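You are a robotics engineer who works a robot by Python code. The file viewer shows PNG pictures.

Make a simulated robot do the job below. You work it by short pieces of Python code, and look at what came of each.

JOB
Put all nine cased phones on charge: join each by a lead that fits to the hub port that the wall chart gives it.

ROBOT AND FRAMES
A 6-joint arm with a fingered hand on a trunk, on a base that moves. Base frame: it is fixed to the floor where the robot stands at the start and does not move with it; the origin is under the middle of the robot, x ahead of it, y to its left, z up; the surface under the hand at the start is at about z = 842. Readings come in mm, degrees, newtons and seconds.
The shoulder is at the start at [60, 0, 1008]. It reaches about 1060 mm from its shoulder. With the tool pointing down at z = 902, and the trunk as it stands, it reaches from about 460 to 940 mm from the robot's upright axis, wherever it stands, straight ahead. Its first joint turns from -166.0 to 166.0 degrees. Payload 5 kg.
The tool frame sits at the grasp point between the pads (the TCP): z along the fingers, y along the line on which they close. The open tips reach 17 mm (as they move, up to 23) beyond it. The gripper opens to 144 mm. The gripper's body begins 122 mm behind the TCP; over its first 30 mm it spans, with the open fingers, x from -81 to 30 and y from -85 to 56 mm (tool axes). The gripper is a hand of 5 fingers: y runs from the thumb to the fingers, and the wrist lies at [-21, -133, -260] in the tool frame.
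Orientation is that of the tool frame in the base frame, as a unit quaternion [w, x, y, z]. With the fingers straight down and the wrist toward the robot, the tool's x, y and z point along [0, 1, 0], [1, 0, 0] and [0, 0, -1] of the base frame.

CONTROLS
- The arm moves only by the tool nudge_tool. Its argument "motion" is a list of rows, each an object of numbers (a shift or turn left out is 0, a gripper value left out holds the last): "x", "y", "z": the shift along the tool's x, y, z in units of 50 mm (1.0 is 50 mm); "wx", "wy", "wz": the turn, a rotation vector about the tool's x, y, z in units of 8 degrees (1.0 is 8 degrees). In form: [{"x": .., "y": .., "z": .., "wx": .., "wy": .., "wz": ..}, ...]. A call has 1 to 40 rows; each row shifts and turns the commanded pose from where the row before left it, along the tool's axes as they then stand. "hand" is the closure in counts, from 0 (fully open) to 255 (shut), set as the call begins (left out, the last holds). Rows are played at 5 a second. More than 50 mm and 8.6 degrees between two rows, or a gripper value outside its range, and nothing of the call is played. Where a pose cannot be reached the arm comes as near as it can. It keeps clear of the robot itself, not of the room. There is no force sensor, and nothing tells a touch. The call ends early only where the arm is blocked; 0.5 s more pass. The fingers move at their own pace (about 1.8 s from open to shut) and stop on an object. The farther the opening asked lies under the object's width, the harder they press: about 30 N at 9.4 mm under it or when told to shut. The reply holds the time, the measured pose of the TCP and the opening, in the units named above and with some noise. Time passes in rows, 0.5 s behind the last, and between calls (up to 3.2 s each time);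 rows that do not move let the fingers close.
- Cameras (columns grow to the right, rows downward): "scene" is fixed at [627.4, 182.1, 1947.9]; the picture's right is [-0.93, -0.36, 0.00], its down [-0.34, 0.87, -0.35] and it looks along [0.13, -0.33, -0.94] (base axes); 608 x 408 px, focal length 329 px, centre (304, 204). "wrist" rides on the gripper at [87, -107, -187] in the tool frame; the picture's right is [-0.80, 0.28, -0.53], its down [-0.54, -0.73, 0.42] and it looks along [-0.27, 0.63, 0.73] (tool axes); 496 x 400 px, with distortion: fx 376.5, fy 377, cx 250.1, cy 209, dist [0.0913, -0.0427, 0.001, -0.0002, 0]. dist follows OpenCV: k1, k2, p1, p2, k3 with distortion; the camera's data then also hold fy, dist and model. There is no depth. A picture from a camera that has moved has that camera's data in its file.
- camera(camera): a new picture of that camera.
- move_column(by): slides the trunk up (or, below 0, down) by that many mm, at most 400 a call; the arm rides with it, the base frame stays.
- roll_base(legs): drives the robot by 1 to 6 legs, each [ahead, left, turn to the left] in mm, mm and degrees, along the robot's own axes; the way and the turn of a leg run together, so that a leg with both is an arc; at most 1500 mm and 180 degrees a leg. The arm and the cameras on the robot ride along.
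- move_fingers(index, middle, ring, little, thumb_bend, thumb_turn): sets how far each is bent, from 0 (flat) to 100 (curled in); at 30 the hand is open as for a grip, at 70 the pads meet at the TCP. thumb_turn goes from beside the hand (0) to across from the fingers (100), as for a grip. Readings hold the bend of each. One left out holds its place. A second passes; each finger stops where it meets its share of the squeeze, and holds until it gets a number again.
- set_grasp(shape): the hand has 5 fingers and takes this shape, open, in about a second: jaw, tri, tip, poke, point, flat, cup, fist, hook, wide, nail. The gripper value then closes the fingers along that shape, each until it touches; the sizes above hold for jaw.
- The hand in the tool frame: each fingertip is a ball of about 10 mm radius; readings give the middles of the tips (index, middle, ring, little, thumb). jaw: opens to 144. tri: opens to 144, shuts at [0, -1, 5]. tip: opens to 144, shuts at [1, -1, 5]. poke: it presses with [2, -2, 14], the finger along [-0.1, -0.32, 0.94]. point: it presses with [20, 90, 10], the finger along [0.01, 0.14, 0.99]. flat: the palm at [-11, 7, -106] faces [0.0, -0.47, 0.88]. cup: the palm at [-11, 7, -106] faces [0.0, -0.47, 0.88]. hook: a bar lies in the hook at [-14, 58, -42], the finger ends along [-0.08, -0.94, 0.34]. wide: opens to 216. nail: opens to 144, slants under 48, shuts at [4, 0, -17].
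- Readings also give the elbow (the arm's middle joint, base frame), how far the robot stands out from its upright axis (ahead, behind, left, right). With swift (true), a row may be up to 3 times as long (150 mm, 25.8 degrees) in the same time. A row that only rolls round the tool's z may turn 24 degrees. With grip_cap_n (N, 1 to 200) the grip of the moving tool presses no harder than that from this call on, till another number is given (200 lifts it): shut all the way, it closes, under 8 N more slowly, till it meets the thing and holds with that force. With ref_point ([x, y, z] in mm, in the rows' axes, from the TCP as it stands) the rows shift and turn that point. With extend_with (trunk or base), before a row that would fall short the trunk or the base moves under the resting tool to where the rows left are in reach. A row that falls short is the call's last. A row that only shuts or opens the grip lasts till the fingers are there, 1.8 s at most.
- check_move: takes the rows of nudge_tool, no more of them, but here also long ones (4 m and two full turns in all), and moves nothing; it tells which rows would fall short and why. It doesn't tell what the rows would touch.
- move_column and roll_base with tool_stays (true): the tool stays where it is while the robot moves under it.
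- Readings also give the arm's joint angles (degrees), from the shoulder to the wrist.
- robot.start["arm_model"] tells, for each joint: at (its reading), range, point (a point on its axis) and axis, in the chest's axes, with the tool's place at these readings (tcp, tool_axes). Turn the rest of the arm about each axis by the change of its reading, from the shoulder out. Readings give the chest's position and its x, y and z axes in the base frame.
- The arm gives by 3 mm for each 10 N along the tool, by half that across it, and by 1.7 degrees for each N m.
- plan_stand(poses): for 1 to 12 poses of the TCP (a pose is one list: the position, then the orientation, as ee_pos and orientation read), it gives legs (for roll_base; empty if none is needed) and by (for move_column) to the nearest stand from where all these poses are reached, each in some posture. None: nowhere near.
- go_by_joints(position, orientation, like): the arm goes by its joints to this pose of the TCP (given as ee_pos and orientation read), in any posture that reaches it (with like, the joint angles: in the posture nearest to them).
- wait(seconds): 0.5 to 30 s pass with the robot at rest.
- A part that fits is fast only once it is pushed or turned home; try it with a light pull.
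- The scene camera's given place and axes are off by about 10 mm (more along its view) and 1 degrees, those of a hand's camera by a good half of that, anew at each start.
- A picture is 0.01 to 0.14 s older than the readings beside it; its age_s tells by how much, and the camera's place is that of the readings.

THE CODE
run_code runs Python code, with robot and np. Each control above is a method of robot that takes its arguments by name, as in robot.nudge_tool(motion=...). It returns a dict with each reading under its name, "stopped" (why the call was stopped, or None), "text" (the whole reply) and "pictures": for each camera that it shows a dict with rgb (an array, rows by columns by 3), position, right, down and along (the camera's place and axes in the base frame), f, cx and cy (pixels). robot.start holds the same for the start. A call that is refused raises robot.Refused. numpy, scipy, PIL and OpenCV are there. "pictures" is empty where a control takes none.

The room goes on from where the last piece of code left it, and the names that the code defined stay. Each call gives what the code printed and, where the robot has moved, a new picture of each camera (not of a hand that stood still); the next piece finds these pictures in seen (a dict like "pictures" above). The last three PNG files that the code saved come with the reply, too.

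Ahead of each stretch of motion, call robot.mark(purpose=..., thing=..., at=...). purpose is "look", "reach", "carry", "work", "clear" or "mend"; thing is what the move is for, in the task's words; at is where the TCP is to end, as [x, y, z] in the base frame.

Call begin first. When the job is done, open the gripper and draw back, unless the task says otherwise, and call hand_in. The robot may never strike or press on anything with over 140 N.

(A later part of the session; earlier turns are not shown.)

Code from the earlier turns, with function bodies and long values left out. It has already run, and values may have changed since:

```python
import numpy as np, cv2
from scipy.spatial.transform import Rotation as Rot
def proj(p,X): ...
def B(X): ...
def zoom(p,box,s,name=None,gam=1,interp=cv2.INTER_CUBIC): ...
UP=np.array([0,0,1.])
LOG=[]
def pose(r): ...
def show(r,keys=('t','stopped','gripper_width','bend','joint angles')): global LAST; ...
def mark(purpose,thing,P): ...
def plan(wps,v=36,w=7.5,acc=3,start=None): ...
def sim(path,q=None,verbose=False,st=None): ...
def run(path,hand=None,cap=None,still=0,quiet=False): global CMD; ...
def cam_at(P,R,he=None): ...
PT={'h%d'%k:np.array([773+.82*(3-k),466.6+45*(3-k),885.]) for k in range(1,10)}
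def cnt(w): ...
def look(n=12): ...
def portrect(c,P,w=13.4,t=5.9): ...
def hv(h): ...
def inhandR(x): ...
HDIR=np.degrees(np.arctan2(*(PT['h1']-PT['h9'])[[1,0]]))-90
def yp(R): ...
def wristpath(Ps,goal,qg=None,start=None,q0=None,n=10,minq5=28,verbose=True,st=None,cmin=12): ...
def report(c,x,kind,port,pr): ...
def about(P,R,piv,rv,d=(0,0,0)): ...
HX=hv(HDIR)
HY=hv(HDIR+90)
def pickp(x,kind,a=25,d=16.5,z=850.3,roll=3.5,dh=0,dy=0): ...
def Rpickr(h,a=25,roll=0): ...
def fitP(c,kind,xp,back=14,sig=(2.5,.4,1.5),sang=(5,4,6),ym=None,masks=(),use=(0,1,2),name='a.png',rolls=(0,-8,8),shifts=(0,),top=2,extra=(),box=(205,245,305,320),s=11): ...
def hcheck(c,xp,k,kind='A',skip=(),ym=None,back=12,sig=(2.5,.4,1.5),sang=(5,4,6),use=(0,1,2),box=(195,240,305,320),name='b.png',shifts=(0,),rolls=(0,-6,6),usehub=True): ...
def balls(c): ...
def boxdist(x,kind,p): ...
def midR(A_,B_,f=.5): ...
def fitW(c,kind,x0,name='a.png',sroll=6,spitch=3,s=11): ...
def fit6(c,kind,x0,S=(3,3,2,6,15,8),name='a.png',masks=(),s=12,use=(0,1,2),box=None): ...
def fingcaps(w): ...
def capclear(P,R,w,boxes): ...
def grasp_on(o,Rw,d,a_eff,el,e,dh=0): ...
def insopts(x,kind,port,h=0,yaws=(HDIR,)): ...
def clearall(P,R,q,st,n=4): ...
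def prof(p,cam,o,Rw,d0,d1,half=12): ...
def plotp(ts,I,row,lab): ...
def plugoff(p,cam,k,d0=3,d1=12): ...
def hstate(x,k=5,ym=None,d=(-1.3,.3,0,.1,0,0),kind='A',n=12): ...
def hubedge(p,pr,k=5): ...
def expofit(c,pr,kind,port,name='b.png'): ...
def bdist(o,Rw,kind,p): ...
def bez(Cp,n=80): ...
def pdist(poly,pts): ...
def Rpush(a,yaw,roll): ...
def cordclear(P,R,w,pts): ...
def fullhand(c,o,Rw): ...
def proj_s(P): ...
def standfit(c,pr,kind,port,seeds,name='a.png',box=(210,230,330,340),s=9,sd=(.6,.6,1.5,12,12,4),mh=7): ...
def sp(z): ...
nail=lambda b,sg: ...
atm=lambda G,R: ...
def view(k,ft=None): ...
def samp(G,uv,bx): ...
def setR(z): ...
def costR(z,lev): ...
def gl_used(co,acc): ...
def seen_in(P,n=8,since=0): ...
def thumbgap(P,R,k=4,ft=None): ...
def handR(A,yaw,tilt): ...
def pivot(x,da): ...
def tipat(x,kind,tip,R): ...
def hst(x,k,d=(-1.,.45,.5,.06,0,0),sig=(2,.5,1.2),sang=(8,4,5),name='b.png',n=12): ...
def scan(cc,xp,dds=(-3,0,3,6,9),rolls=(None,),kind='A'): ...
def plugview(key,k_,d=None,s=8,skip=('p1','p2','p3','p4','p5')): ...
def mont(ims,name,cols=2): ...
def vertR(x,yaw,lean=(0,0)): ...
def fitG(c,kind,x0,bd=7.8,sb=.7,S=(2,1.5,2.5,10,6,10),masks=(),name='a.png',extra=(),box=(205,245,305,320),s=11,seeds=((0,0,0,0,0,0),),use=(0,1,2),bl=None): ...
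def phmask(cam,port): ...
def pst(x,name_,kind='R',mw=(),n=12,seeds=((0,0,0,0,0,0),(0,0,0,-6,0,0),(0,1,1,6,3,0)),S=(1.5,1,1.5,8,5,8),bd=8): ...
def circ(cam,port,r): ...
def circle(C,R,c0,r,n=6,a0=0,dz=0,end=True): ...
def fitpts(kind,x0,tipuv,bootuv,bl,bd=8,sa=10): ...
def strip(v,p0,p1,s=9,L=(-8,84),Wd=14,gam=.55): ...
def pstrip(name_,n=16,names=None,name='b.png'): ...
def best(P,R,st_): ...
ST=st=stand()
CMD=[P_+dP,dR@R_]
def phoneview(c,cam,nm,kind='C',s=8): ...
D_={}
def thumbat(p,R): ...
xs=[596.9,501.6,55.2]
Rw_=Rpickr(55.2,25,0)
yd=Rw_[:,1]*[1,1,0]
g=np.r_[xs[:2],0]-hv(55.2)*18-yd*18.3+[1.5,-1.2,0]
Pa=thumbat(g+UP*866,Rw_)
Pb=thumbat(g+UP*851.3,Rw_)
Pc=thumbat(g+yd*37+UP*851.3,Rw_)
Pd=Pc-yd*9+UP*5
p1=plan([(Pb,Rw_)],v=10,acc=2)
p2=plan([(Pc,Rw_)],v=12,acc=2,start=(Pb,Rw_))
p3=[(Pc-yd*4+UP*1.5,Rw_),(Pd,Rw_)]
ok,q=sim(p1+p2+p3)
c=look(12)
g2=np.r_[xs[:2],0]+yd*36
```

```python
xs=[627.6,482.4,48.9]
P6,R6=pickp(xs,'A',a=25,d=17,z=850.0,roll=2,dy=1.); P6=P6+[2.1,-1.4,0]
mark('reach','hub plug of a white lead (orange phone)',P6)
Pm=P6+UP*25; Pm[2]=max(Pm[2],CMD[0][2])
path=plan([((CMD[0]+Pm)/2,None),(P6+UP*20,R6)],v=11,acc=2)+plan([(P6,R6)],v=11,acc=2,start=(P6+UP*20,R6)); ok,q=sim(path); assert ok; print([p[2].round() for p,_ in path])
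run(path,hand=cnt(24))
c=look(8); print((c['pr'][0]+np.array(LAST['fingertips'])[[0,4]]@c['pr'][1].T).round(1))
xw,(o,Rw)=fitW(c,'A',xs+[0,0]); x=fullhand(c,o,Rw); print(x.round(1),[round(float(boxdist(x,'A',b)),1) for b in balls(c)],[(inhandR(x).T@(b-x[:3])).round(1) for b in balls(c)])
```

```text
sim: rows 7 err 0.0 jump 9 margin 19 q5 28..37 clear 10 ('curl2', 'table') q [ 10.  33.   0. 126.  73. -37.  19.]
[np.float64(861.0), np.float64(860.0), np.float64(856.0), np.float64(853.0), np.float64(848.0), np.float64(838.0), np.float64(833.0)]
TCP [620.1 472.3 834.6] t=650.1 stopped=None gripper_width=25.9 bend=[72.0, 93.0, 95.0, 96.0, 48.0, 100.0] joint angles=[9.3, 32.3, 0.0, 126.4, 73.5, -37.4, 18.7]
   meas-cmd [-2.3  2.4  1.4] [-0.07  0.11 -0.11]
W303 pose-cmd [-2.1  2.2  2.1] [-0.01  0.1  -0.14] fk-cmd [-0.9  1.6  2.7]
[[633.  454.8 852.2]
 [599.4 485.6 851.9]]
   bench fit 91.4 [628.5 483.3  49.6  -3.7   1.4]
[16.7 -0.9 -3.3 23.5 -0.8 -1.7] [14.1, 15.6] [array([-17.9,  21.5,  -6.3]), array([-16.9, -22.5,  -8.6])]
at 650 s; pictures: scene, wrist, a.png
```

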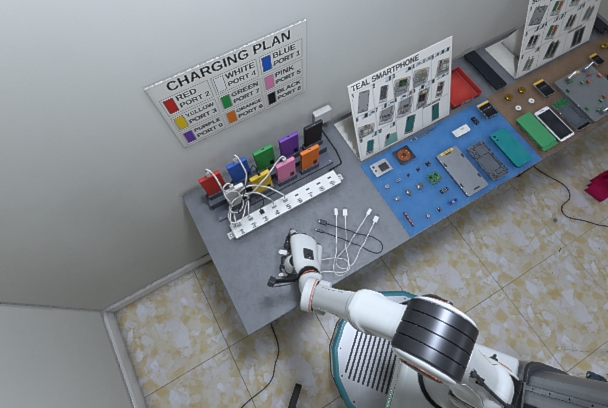

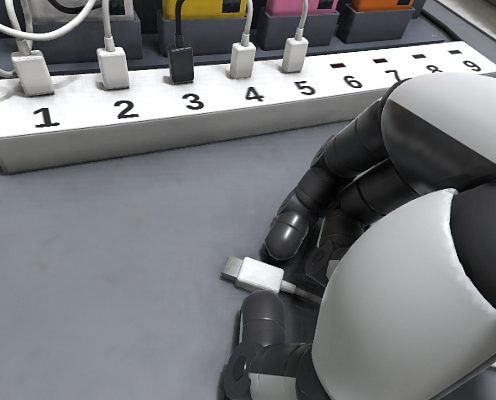

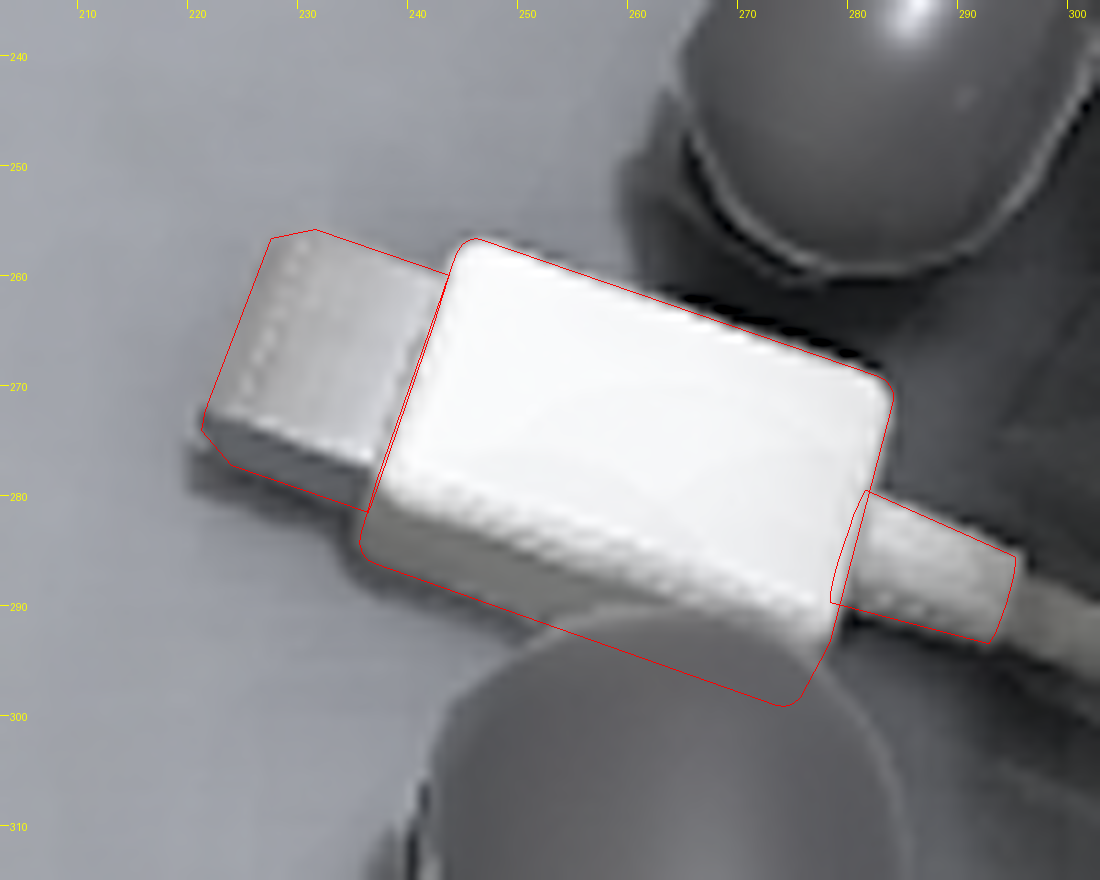

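```python
run([(CMD[0]-UP*.6,CMD[1])],hand=255,cap=12,still=4)
c=look(12); print((c['pr'][0]+np.array(LAST['fingertips'])[[0,4]]@c['pr'][1].T).round(1))
x6,(o,Rw),sc_=fit6(c,'A',[628.5,483.3,844.6,49.6,0,0],S=(3,3,1.5,6,12,6))
x=fullhand(c,o,Rw); print(x.round(1),[round(float(boxdist(x,'A',b)),1) for b in balls(c)],[(inhandR(x).T@(b-x[:3])).round(1) for b in balls(c)])
Ri,at=vertR(x,0); Pi=tipat(x,'A',PT['h6']+UP*12,Ri); print(at,Pi)
C0=CMD[0].copy(); st0=(C0+[1,-1,22],CMD[1])
W=wristpath([[650,440,905],[715,375,935]],(Pi+[-6,0,12],Ri),start=st0); path=plan([st0]+W+[(Pi,Ri)]); ok,q=sim(path,verbose=True)
```

```text
TCP [622.3 471.6 833.9] t=651.8 stopped=None gripper_width=10.0 bend=[74.0, 98.0, 99.0, 100.0, 50.0, 100.0] joint angles=[9.4, 32.5, 0.0, 126.3, 73.5, -37.3, 18.7]
   meas-cmd [-0.2  1.6  1.3] [-0.05  0.12 -0.22]
W304 pose-cmd [-0.9  2.   1.8] [-0.01  0.14 -0.18] fk-cmd [-0.9  0.8  1.7]
[[629.3 462.4 852.1]
 [603.2 481.1 853. ]]
   6-fit 62.5 [627.8 484.1 845.   50.4  -3.    1.8]
[16.6 -3.  -4.2 23.1 -1.6 -1.1] [7.6, 10.4] [array([-16. ,  14.7,  -6.6]), array([-16.4, -15.9, -10. ])]
[23.08  1.61] [780.94 335.89 905.5 ]
  wristpath turn 144 (direct 143) clear 56 (0, 0) [[-117, 109, 10], [-89, 91, 23], [-61, 66, 26], [-35, 44, 21], [-12, 29, 9]]
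[623. 470. 844.] [ 10.  31.   0. 127.  74. -37.  17.] 0.0 (21.4326587585864, 'curl2', 'table')
[624. 468. 859.] [ 10.  29.   0. 127.  74. -36.  13.] 0.0 (38.110138537256944, 'curl2', 'table')
[626. 466. 867.] [ 10.  28.   0. 128.  70. -38.  11.] 0.0 (50.268795284085854, 'curl2', 'table')
[628. 463. 873.] [ 11.  27.   0. 129.  64. -39.   9.] 0.0 (60.954733077224546, 'curl2', 'table')
[631. 460. 880.] [ 12.  27.   0. 130.  59. -41.   7.] 0.0 (72.96484401552095, 'curl2', 'table')
[635. 455. 887.] [ 13.  26.   0. 131.  54. -42.   5.] 0.0 (83.54969123715476, 'knuckle', 'hub')
[640. 451. 893.] [ 14.  25.   0. 132.  49. -43.   3.] 0.0 (88.21311314637641, 'knuckle', 'hub')
[645. 445. 900.] [ 15.  25.   0. 132.  43. -45.   0.] 0.0 (92.69378741632899, 'knuckle', 'hub')
[651. 439. 906.] [ 17.  25.   0. 133.  38. -46.  -2.] 0.0 (96.89604425338248, 'knuckle', 'hub')
[658. 432. 911.] [ 19.  25.   0. 133.  32. -48.  -4.] 0.0 (100.44609342565684, 'knuckle', 'hub')
[667. 422. 918.] [ 21.  25.   0. 133.  26. -50.  -7.] 0.0 (103.46596464700819, 'knuckle', 'hub')
[678. 410. 924.] [ 24.  25.   0. 132.  20. -51. -10.] 0.0 (105.49890147807196, 'knuckle', 'hub')
[689. 398. 929.] [ 26.  25.   0. 132.  14. -53. -12.] 0.0 (106.41073741422615, 'knuckle', 'hub')
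[701. 387. 933.] [ 29.  26.   0. 131.   8. -54. -15.] 0.0 (105.33178904157471, 'knuckle', 'hub')
[712. 377. 934.] [ 32.  28.   0. 129.   2. -56. -17.] 0.0 (101.81760818570824, 'knuckle', 'hub')
[722. 369. 935.] [ 34.  29.   0. 128.  -4. -58. -20.] 0.0 (93.34396813244257, 'cam', 'table')
[732. 362. 934.] [ 37.  31.   0. 126. -11. -59. -23.] 0.0 (82.56289974416302, 'cam', 'table')
[742. 355. 932.] [ 39.  33.   0. 124. -17. -61. -25.] 0.0 (72.41912243032368, 'cam', 'table')
[751. 349. 930.] [ 41.  35.   0. 122. -23. -63. -28.] 0.0 (62.20530803088468, 'cam', 'table')
[760. 343. 926.] [ 43.  37.   0. 119. -29. -64. -30.] 0.0 (52.727097217187975, 'cam', 'table')
[769. 337. 922.] [ 46.  39.   0. 116. -34. -66. -33.] 0.0 (43.98909758296929, 'cam', 'table')
[776. 336. 916.] [ 46.  41.   0. 114. -38. -67. -34.] 0.0 (35.689538572287574, 'cam', 'table')
[781. 336. 906.] [ 46.  43.   0. 112. -37. -67. -35.] 0.0 (25.200458187909703, 'cam', 'table')
  sim: rows 23 err 0.0 jump 6 margin 14 q5 36..67 clear 21 ('curl2', 'table') q [ 46.  43.   0. 112. -37. -67. -35.]
at 652 s; pictures: scene, wrist, a.png
```

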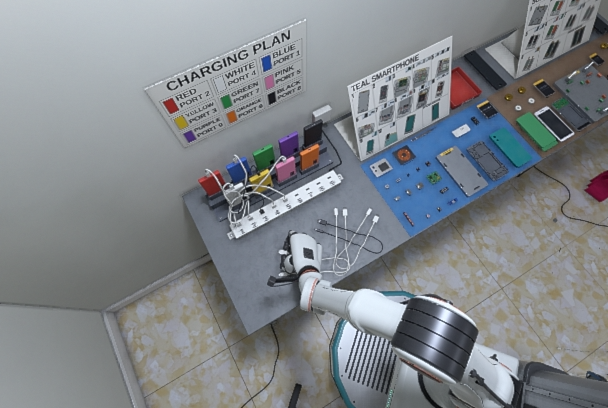

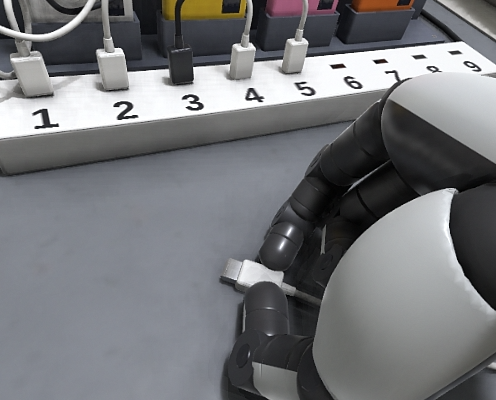

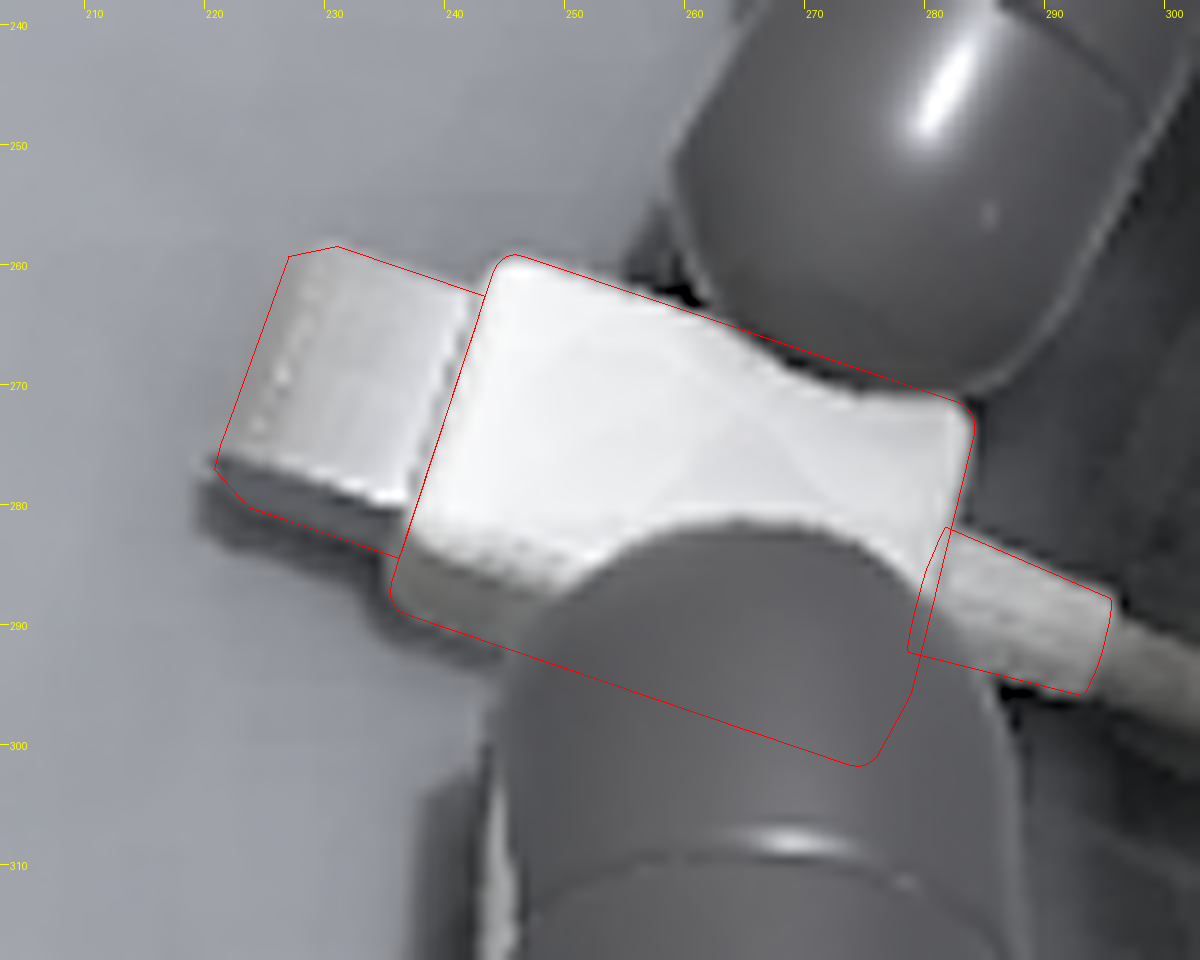

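```python
run([(C0-UP*1.2,CMD[1]),(C0-UP*2.2,CMD[1])],still=1)
print((pose(LAST)[0]+np.array(LAST['fingertips'])[[0,4]]@pose(LAST)[1].T).round(1))
mark('carry','hub plug of the white lead to port 6',tipat(x,'A',PT['h6']-UP*8,Ri))
run([(C0+UP*3,CMD[1]),(C0+[0,0,11],CMD[1]),(C0+[1,-1,19],CMD[1]),(C0+[1,-1,22],CMD[1])])
c=look(12); bl=(balls(c)+np.array(LAST['fingertips'])[[0,4]])/2
x=fitP(c,'A',x,back=16,sig=(2,.5,2),sang=(6,4,8),rolls=(0,-10,-20)); print([round(float(boxdist(x,'A',b)),1) for b in bl],[(inhandR(x).T@(b-x[:3])).round(1) for b in bl])
```

```text
TCP [621.9 471.4 833.7] t=652.5 stopped=None gripper_width=10.1 bend=[74.0, 100.0, 100.0, 100.0, 50.0, 100.0] joint angles=[9.4, 32.5, 0.0, 126.3, 73.3, -37.4, 19.0]
   meas-cmd [-0.5  1.4  3.3] [-0.06 -0.04 -0.24]
[[629.6 461.9 851.5]
 [604.7 480.5 851.1]]
TCP [621.1 471.  853.4] t=653.6 stopped=None gripper_width=8.4 bend=[74.0, 100.0, 100.0, 100.0, 51.0, 100.0] joint angles=[9.4, 29.3, 0.0, 127.0, 76.8, -36.3, 14.2]
   meas-cmd [-2.3  2.1 -1.2] [-0.23  0.11 -0.13]
W305 pose-cmd [-1.7  2.3 -0.8] [-0.18  0.06 -0.16] fk-cmd [-1.2  1.5  0.7]
   fit 71.0 [14.9 -3.3 -0.6 30.  -0.5 -8.2] tip [22.8 -3.3  4. ]
   fit 70.5 [14.8 -3.2 -0.5 30.5 -0.3 -8.5] tip [22.7 -3.2  4.2]
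[9.5, 8.6] [array([-16.2,  16.9,  -5.8]), array([-18.4, -13.2, -10.3])]
at 654 s; pictures: scene, wrist, a.png
```

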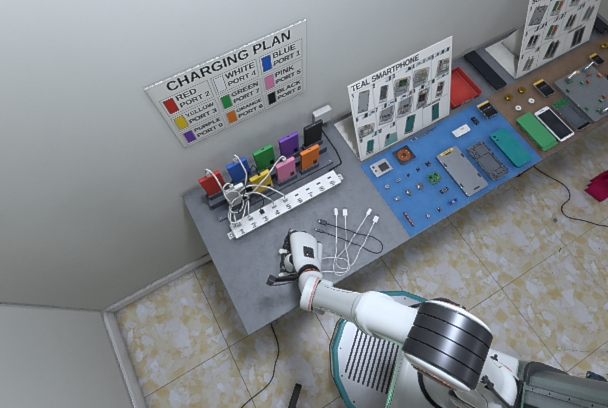

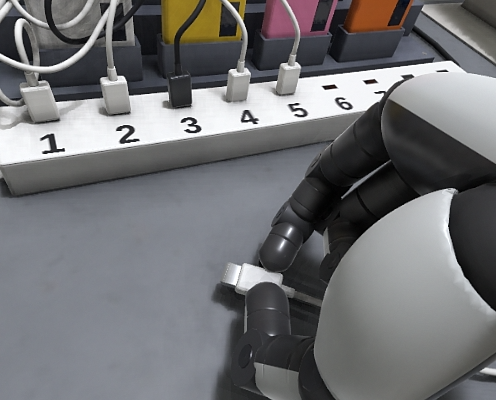

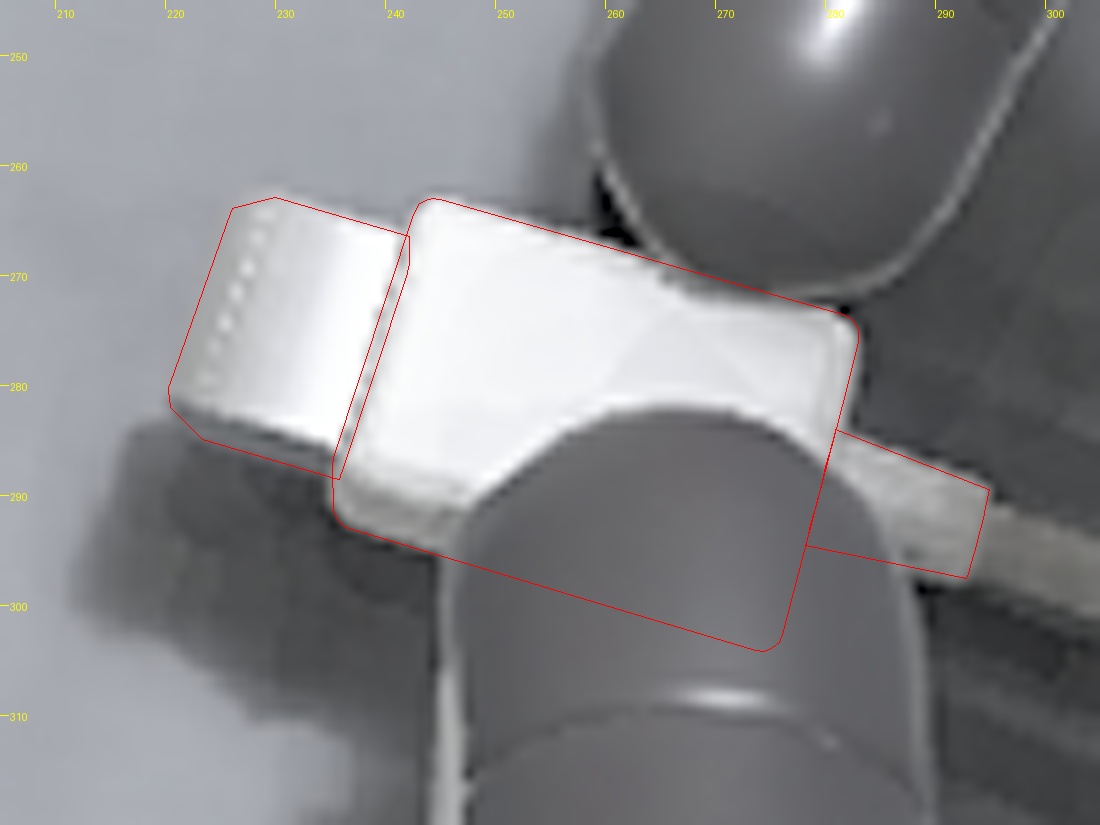

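```python
def twist(R,x): Rw=R@inhandR(x); return np.degrees(np.arctan(-Rw[0,1]/Rw[1,1]))-HDIR
def forR(x,tw,lean=(0,0)):
    yw=0
    for _ in range(4): R,at=vertR(x,yw,lean); yw+=tw-twist(R,x)
    R,at=vertR(x,yw,lean); print('  hand A %.1f yaw %.1f tilt %.1f'%(at[0],yw,at[1])); return R
Ri=forR(x,4); Pi=tipat(x,'A',PT['h6']+UP*12,Ri)
W=wristpath([[650,440,905],[715,375,935]],(Pi+[-6,0,12],Ri)); path=plan(W+[(Pi,Ri)]); ok,q=sim(path); assert ok
run(path)
c=look(16); zoom(c,(130,170,350,400),4,'c.png',gam=.8)
x,pr,e=hcheck(c,x,6,sig=(2.5,.6,2),sang=(8,4,8),rolls=(0,-8,8))
bl=(balls(c)+np.array(LAST['fingertips'])[[0,4]])/2; print([round(float(boxdist(x,'A',b)),1) for b in bl],[(inhandR(x).T@(b-x[:3])).round(1) for b in bl])
```

```text
hand A 30.0 yaw -4.2 tilt 0.5
  wristpath turn 140 (direct 139) clear 59 (0, 0) [[-118, 110, 9], [-92, 94, 21], [-65, 71, 25], [-39, 50, 20], [-16, 36, 8]]
  sim: rows 21 err 0.0 jump 7 margin 15 q5 36..56 clear 36 ('curl2', 'table') q [ 44.  39.   0. 113. -40. -56. -31.]
TCP [776.8 337.5 903.5] t=659.0 stopped=None gripper_width=5.6 bend=[74.0, 100.0, 100.0, 100.0, 52.0, 100.0] joint angles=[43.7, 38.9, 0.0, 113.4, -39.6, -55.5, -31.6]
   meas-cmd [-1.9  1.6 -0.9] [-0.33  0.26 -0.2 ]
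W306 pose-cmd [-1.9  2.2 -0.3] [-0.28  0.24 -0.19] fk-cmd [-1.2  3.1  1.3]
  hub pose [-0.5   0.27 -0.11  0.1   0.    0.  ] +- [0.25 0.16 0.08] [('d1', np.float64(0.9), [-0.1, 0.3]), ('d2', np.float64(0.88), [0.0, -0.2]), ('d3', np.float64(0.91), [-0.1, 0.2]), ('d4', np.float64(0.91), [-0.1, -0.0]), ('d5', np.float64(0.92), [0.1, -0.2]), ('d6', np.float64(0.94), [0.1, -0.1]), ('d7', np.float64(0.95), [-0.1, 0.3]), ('p7', np.float64(0.95), [0.0, 0.0])]
   fit 75.0 [ 15.7  -3.9  -0.8  26.5  -1.6 -12.8] tip [23.9 -4.2  3.4]
tip-port [-3.66  1.64 11.02] lean [-3.8 -0.9] twist 8.5 pose-cmd [-2.4  2.4 -0.4]
[10.6, 8.7] [array([-16.2,  18.4,  -3.1]), array([-18.3, -12.3, -11. ])]
at 659 s; pictures: scene, wrist, c.png, b.png
```

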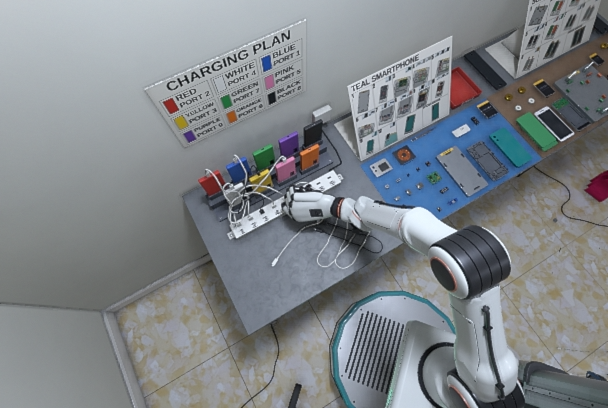

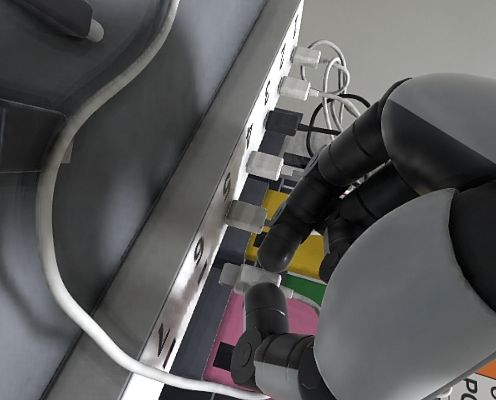

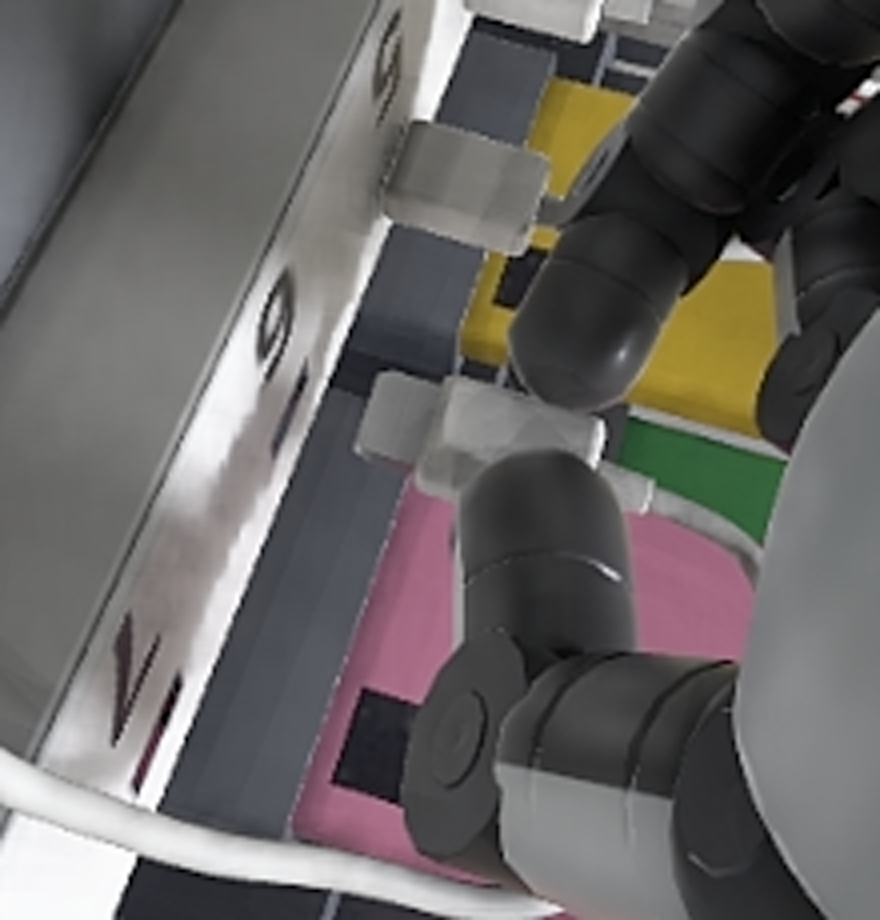

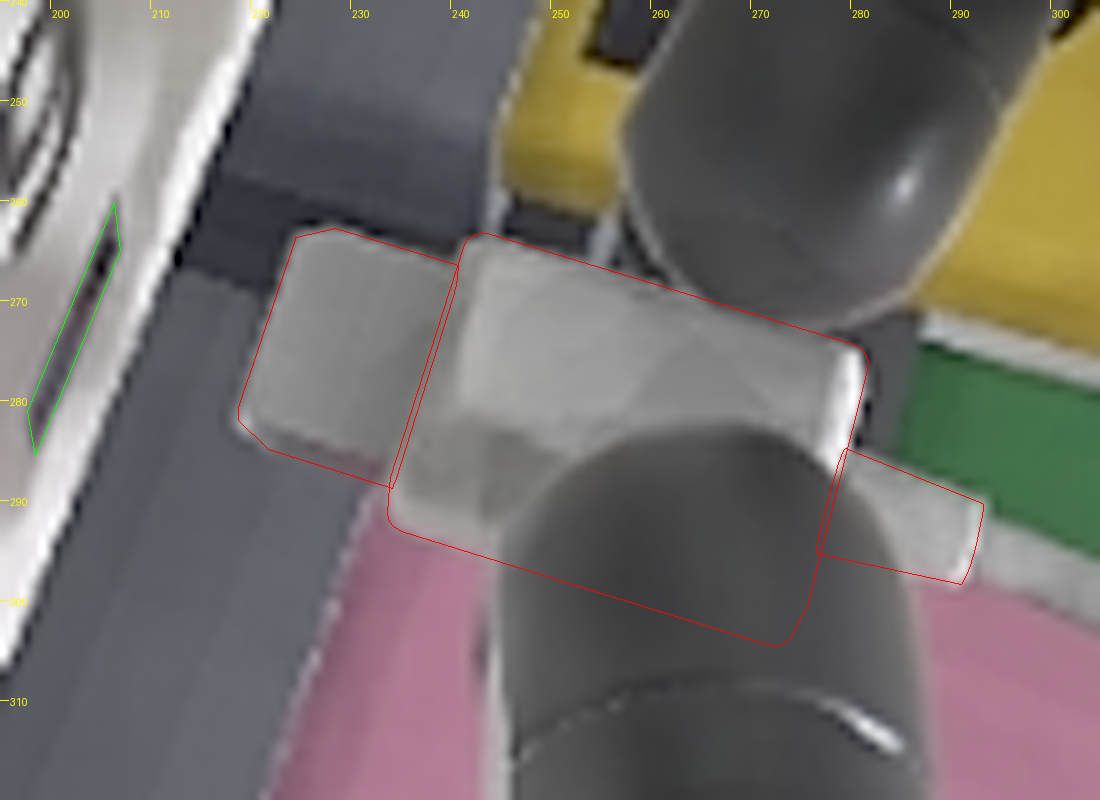

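```python
Rn=forR(x,4.5); dR=CMD[1]@pr[1].T
Pn=tipat(x,'A',PT['h6']+UP*2.5,Rn)+(CMD[0]-pr[0])*[.9,.9,0]; Rn=dR@Rn; print(Pn-CMD[0])
mark('work','hub plug into port 6',Pn-UP*11)
run([(CMD[0]+(Pn-CMD[0])*[.6,.6,.3],midR(CMD[1],Rn,.6)),(Pn+UP*2,Rn),(Pn,Rn)])
c=look(16); x,pr,e=hcheck(c,x,6,sig=(1.5,.5,1.2),sang=(5,3,5),rolls=(0,-5,5))
bl=(balls(c)+np.array(LAST['fingertips'])[[0,4]])/2; print([round(float(boxdist(x,'A',b)),1) for b in bl],[(inhandR(x).T@(b-x[:3])).round(1) for b in bl],thumbgap(pr[0]-UP*8,pr[1],5))
```

```text
hand A 26.5 yaw -8.3 tilt 1.6
[ 2.1  -2.33 -8.29]
TCP [777.7 335.3 895.5] t=660.1 stopped=None gripper_width=5.7 bend=[74.0, 100.0, 100.0, 100.0, 52.0, 100.0] joint angles=[42.7, 41.3, 0.0, 115.3, -27.4, -61.1, -38.5]
   meas-cmd [-3.1  1.7 -0.6] [0.07 0.1  0.15]
W307 pose-cmd [-3.4  1.1 -0.9] [0.04 0.13 0.06] fk-cmd [-2.5  2.1  0.6]
  hub pose [-0.36  1.14  0.3   0.02  0.   -0.01] +- [0.33 0.19 0.06] [('d2', np.float64(0.72), [-0.0, -0.1]), ('d3', np.float64(0.81), [-0.0, 0.1]), ('d4', np.float64(0.84), [0.2, -0.7]), ('d5', np.float64(0.76), [-0.0, 0.2]), ('d7', np.float64(0.9), [-0.1, 0.2]), ('p7', np.float64(0.89), [0.2, -0.5])]
   fit 69.9 [ 15.9  -4.1  -1.4  24.6  -1.6 -14.2] tip [24.3 -4.4  2.5]
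tip-port [-2.57  0.02  1.96] lean [-1.7  0.6] twist 6.2 pose-cmd [-3.8  2.2 -0.6]
[11.0, 8.7] [array([-16. ,  18.8,  -2.4]), array([-17.9, -12. , -11.3])] [(41.0, 46.6), (2.3, 6.7), (2.1, 5.3)]
at 660 s; pictures: scene, wrist, b.png
```

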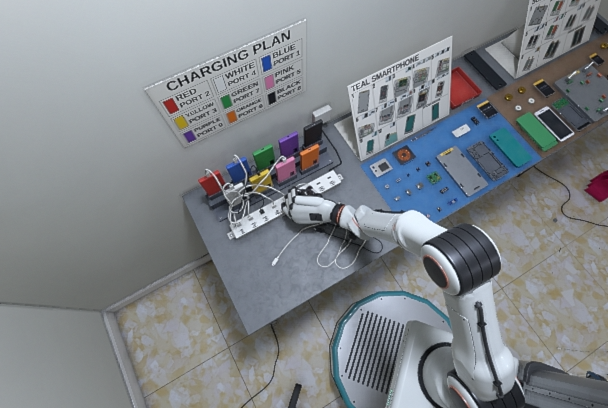

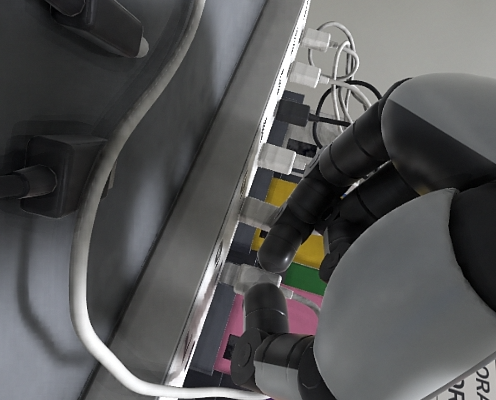

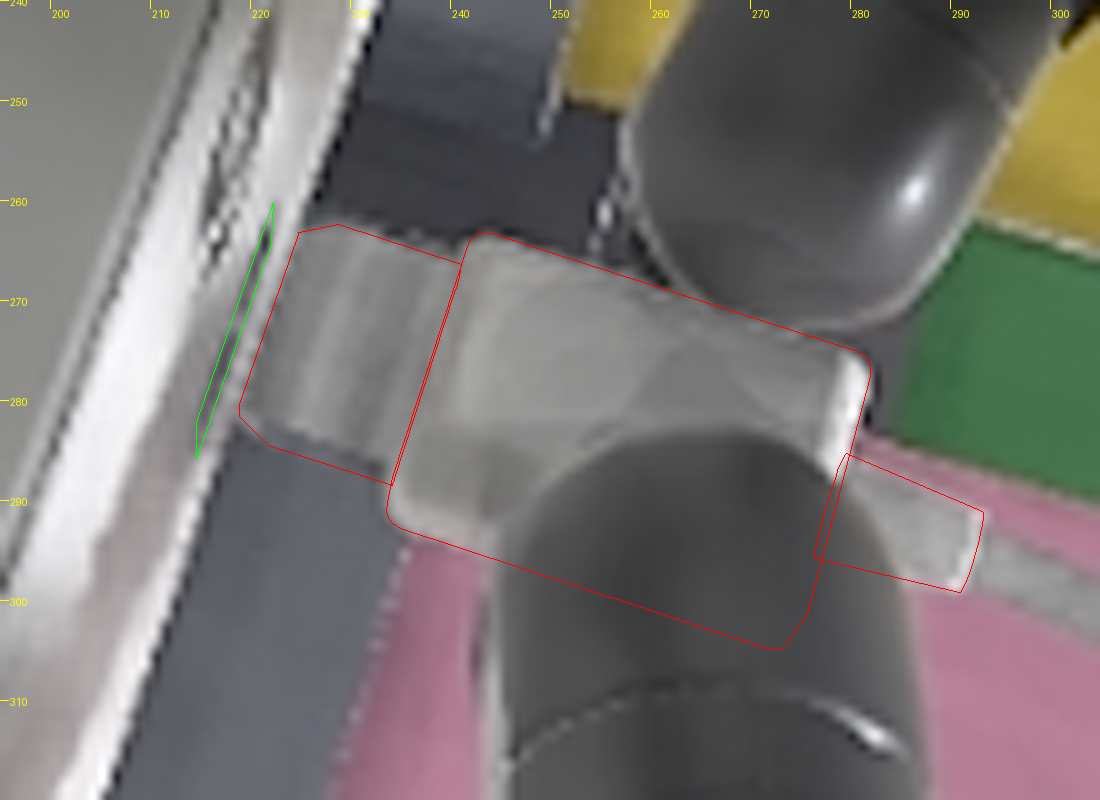

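```python
off=np.array([-2.0,1.6,0]); CMD[0]=CMD[0]+off
C0=(CMD[0].copy(),CMD[1].copy()); tip=PT['h6']+e+(CMD[0]-pr[0])
run([about(*C0,tip,[0,0,yw],d=d) for yw,d in ((-.5,[1.4,0,0]),(-1,[2.3,0,-.3]),(-1,[2.0,.1,-2]),(-2.5,[1.8,.1,-4]),(.5,[1.8,0,-5.5]),(-1,[1.8,0,-7]))],cap=14)
c,x,pr,e=hst(x,6,d=(-.5,.7,.2,.03,0,0),sig=(1.5,.5,1.2),sang=(6,4,5)); print(thumbgap(pr[0],pr[1],5))
```

```text
TCP [778.2 336.5 892.4] t=661.7 stopped=None gripper_width=5.4 bend=[74.0, 100.0, 100.0, 100.0, 52.0, 100.0] joint angles=[42.3, 41.9, 0.0, 115.1, -25.7, -61.3, -39.0]
   meas-cmd [-2.5  1.5  3.3] [0.28 0.08 0.13]
W308 pose-cmd [-1.9  0.9  3.6] [0.26 0.08 0.12] fk-cmd [-0.5  0.9  4.2]
   fit 46.5 [ 14.9  -3.9   0.   31.8   0.8 -14.5] tip [22.7 -3.8  4.9]
tip-port [ 1.52  1.23 -0.32] lean [5.7 1.9] twist 5.5 pose-cmd [-2.4  1.6  3.8]
depth -0.89 [9.5, 7.9] [[3.8, 13.3, -15.7], [2.3, -18.4, -17.0]]
[(39.6, 44.9), (3.6, 5.8), (3.9, 4.4)]
at 666 s; pictures: scene, wrist, b.png
```

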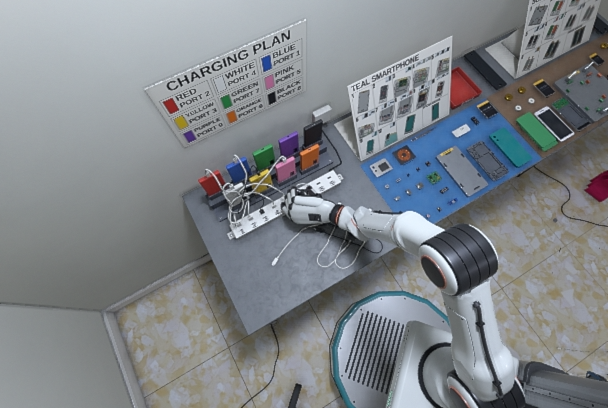

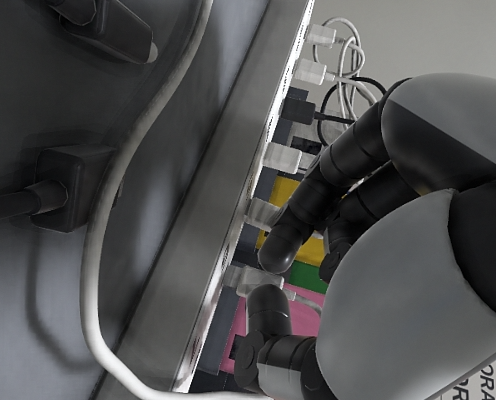

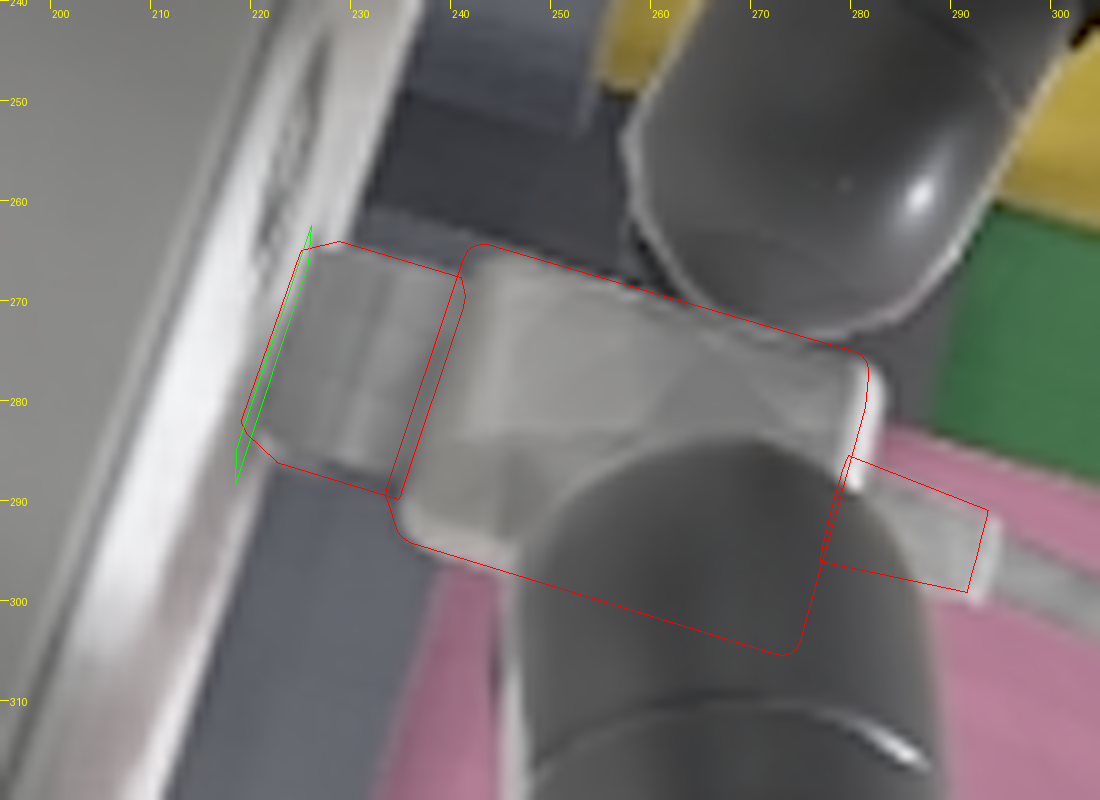

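```python
x0=np.array([15.9,-4.1,-1.4,24.6,-1.6,-14.2]); x0[:3]+=[-1,-.2,0]
bl=(balls(c)+np.array(LAST['fingertips'])[[0,4]])/2
cam=cam_at(*pr); port=PT['h6']; m=[proj(cam,B(np.array([port+HX*a*5+HY*b*9+UP*z for a in(-1,1) for b in(-1,1) for z in(-12,.4)])))]
x=fitP(c,'A',x0,back=12,sig=(1.2,.4,1),sang=(3,3,4),masks=m,rolls=(0,-4,4),shifts=(0,-1),extra=[portrect(cam,port)],box=(195,240,305,320),s=10); e=report(c,x,'A',port,pr); d_,g=hubedge(c,pr,6); print(d_[g>10].round(2))
mont([plugview('W306',5),plugview('W307',5),plugview('W308',5,d=(-.5,.7,.2,.03,0,0)),plugview('W308',4,d=(-.5,.7,.2,.03,0,0))],'b.png')
```

```text
fit 55.7 [ 14.6  -4.5  -1.3  25.7  -2.1 -13.8] tip [22.9 -4.9  2.7]
   fit 55.7 [ 14.6  -4.5  -1.3  25.7  -2.1 -13.7] tip [22.9 -4.9  2.7]
tip-port [-0.73  0.5   0.47] lean [-0.7  0.1] twist 4.8 pose-cmd [-2.4  1.6  3.8]
[0.54 0.56 0.58 0.57 0.56 0.56 0.57 0.58 0.58 0.58 0.53 0.56 0.55 0.59 0.58 0.59]
at 666 s; pictures: a.png, b.png
```

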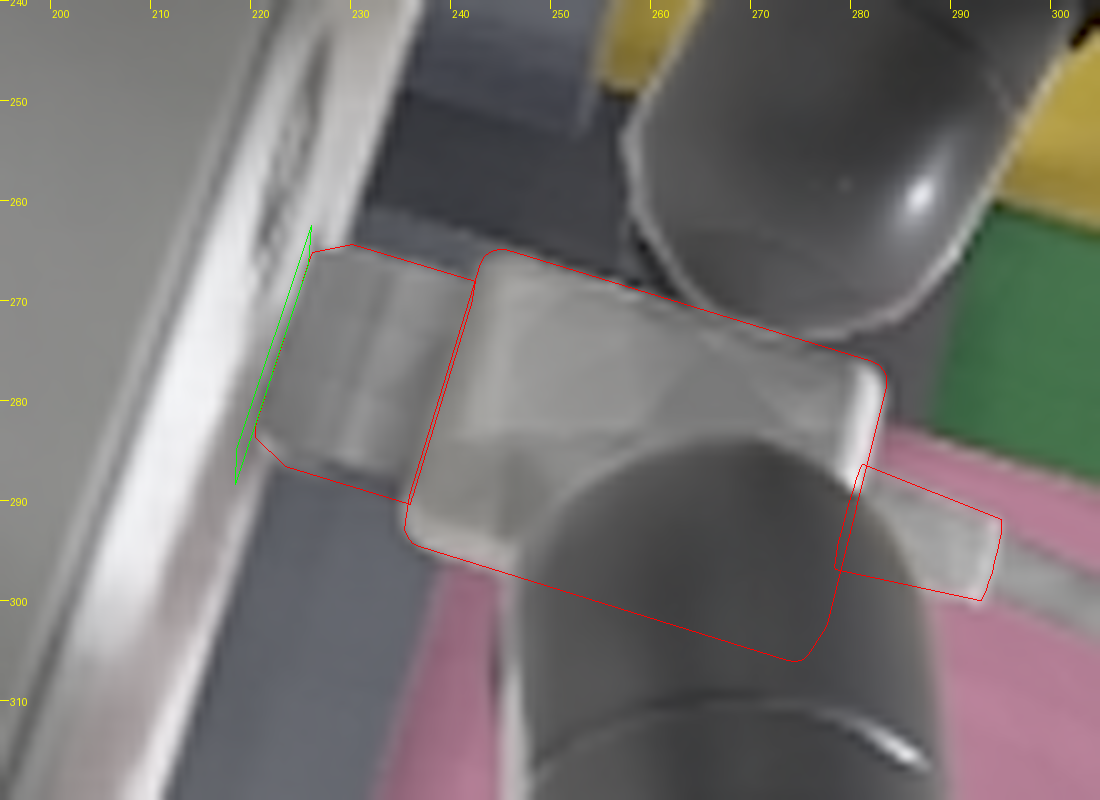

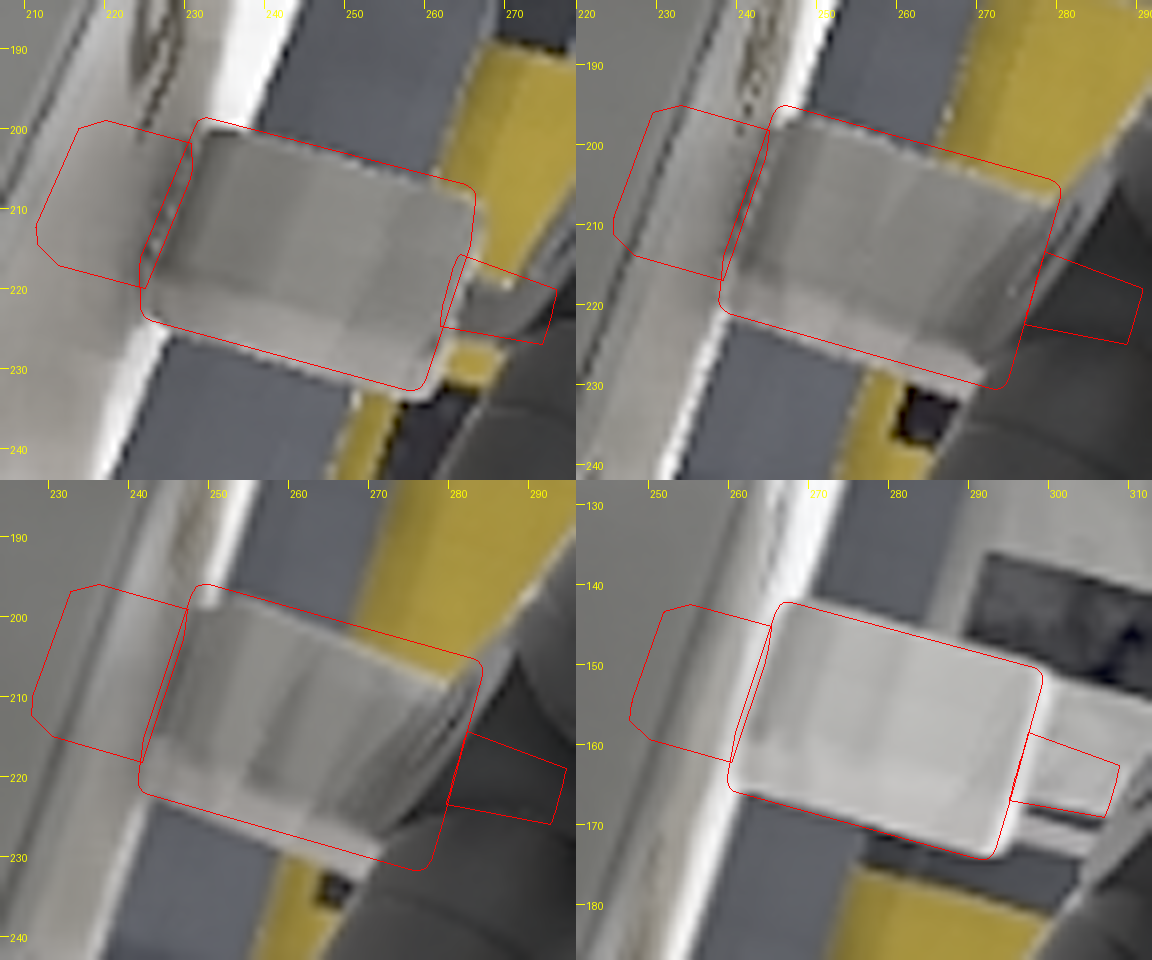

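```python
ft=np.array(LAST['fingertips']); print('now',thumbgap(pr[0],pr[1],5),yp(pr[1]).round(1))
v=view('W307'); print('W307',thumbgap(*v['pr'],5))
for da in (0,6,12,18):
  for tw,ly in ((4.5,0),(7,0),(4.5,3),(7,3)):
    y_=pivot(x,da); yw=0
    for _ in range(4): R,at=vertR(y_,yw,(0,ly)); yw+=tw-twist(R,y_)
    P=tipat(y_,'A',PT['h6']-UP*3.3,R); print(da,tw,ly,at.round(1),round(yw,1),thumbgap(P,R,5)[1:],clearall(P,R,LAST['joint angles'],st,1))
```

```text
now [(39.6, 44.9), (3.6, 5.8), (3.9, 4.4)] [-10.  26.   2.]
W307 [(42.3, 47.3), (6.8, 8.3), (6.6, 6.9)]
0 4.5 0 [25.7  2.1] -9.3 [(1.8, 5.5), (1.6, 4.1)] [(17, ('cam', 'table'), [555.0, 261.0, 882.0])]
0 7 0 [25.7  2.1] -6.8 [(3.2, 7.2), (3.2, 5.8)] [(17, ('cam', 'table'), [559.0, 251.0, 882.0])]
0 4.5 3 [26.2  5.1] -9.3 [(3.2, 6.3), (2.7, 4.9)] [(13, ('cam', 'table'), [555.0, 260.0, 878.0])]
0 7 3 [26.1  5.1] -6.8 [(4.5, 8.0), (4.2, 6.6)] [(13, ('cam', 'table'), [559.0, 251.0, 878.0])]
6 4.5 0 [31.7  2.1] -9.3 [(2.0, 5.2), (1.8, 3.8)] [(23, ('knuckle', 'hub'), [748.0, 397.0, 909.0])]
6 7 0 [31.7  2.1] -6.8 [(3.3, 7.0), (3.4, 5.6)] [(23, ('knuckle', 'hub'), [745.0, 396.0, 909.0])]
6 4.5 3 [32.2  5.1] -9.3 [(3.5, 6.1), (3.0, 4.7)] [(26, ('knuckle', 'hub'), [748.0, 395.0, 912.0])]
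6 7 3 [32.1  5.1] -6.8 [(4.8, 7.8), (4.5, 6.4)] [(26, ('knuckle', 'hub'), [745.0, 394.0, 912.0])]
12 4.5 0 [37.7  2.1] -9.3 [(2.1, 4.9), (2.1, 3.5)] [(26, ('knuckle', 'hub'), [749.0, 397.0, 912.0])]
12 7 0 [37.7  2.1] -6.8 [(3.4, 6.6), (3.5, 5.2)] [(26, ('knuckle', 'hub'), [746.0, 396.0, 912.0])]
12 4.5 3 [38.2  5.1] -9.3 [(3.8, 5.8), (3.4, 4.4)] [(29, ('knuckle', 'hub'), [749.0, 394.0, 915.0])]
12 7 3 [38.1  5.1] -6.8 [(5.0, 7.5), (4.8, 6.1)] [(29, ('knuckle', 'hub'), [746.0, 393.0, 915.0])]
18 4.5 0 [43.7  2.1] -9.3 [(2.3, 4.4), (2.3, 3.0)] [(28, ('knuckle', 'hub'), [751.0, 396.0, 914.0])]
18 7 0 [43.7  2.1] -6.8 [(3.5, 6.1), (3.6, 4.7)] [(28, ('knuckle', 'hub'), [748.0, 395.0, 914.0])]
18 4.5 3 [44.2  5.1] -9.3 [(4.1, 5.5), (3.8, 4.1)] [(31, ('knuckle', 'hub'), [751.0, 394.0, 917.0])]
18 7 3 [44.1  5.1] -6.8 [(5.2, 7.1), (5.1, 5.7)] [(31, ('knuckle', 'hub'), [748.0, 393.0, 917.0])]
at 666 s; pictures: none, as the robot has not moved
```

```python
Rn=forR(x,5.5,(3.5,3)); dR=Rot.from_rotvec(np.radians([-.1,-.1,-.1])).as_matrix()
Pn=tipat(x,'A',PT['h6']+[.2,0,2.4],Rn)+[1.0,-.8,0]; Rn=dR@Rn; print(Pn-CMD[0],thumbgap(tipat(x,'A',PT['h6']-UP*3.3,Rn),Rn,5))
run([(CMD[0]+[-1,0,4.5],CMD[1]),((CMD[0]+Pn)/2+UP*3.5,midR(CMD[1],Rn)),(Pn+UP*.6,Rn),(Pn,Rn)])
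c=look(16); x,pr,e=hcheck(c,x,6,sig=(1.2,.4,1.),sang=(3,3,4),rolls=(0,-4,4))
bl=(balls(c)+np.array(LAST['fingertips'])[[0,4]])/2; print([round(float(boxdist(x,'A',b)),1) for b in bl],thumbgap(pr[0],pr[1],5))
```

```text
hand A 22.7 yaw -8.1 tilt 5.6
[-2.19 -0.69  6.43] [(41.4, 47.0), (4.7, 8.5), (4.5, 7.1)]
TCP [778.7 333.3 894.9] t=670.5 stopped=None gripper_width=4.4 bend=[74.0, 100.0, 100.0, 100.0, 52.0, 100.0] joint angles=[43.4, 44.0, 0.0, 115.7, -21.8, -69.8, -39.0]
   meas-cmd [ 0.3 -1.  -0.6] [-0.47  0.12 -0.09]
W309 pose-cmd [-0.  -1.2 -0.6] [-0.43  0.13 -0.12] fk-cmd [ 0.5 -0.3  1.4]
  hub pose [0. 0. 0. 0. 0. 0.] +- [0.9 0.9 0.9] []
   fit 71.8 [ 13.9  -4.5  -1.2  23.3  -1.2 -12. ] tip [22.3 -4.7  2.4]
tip-port [ 1.17 -2.04  2.44] lean [1.3 3.8] twist 3.7 pose-cmd [-0.  -1.2 -0.6]
[9.4, 9.6] [(43.3, 48.7), (6.4, 8.3), (5.3, 6.9)]
at 670 s; pictures: scene, wrist, b.png
```

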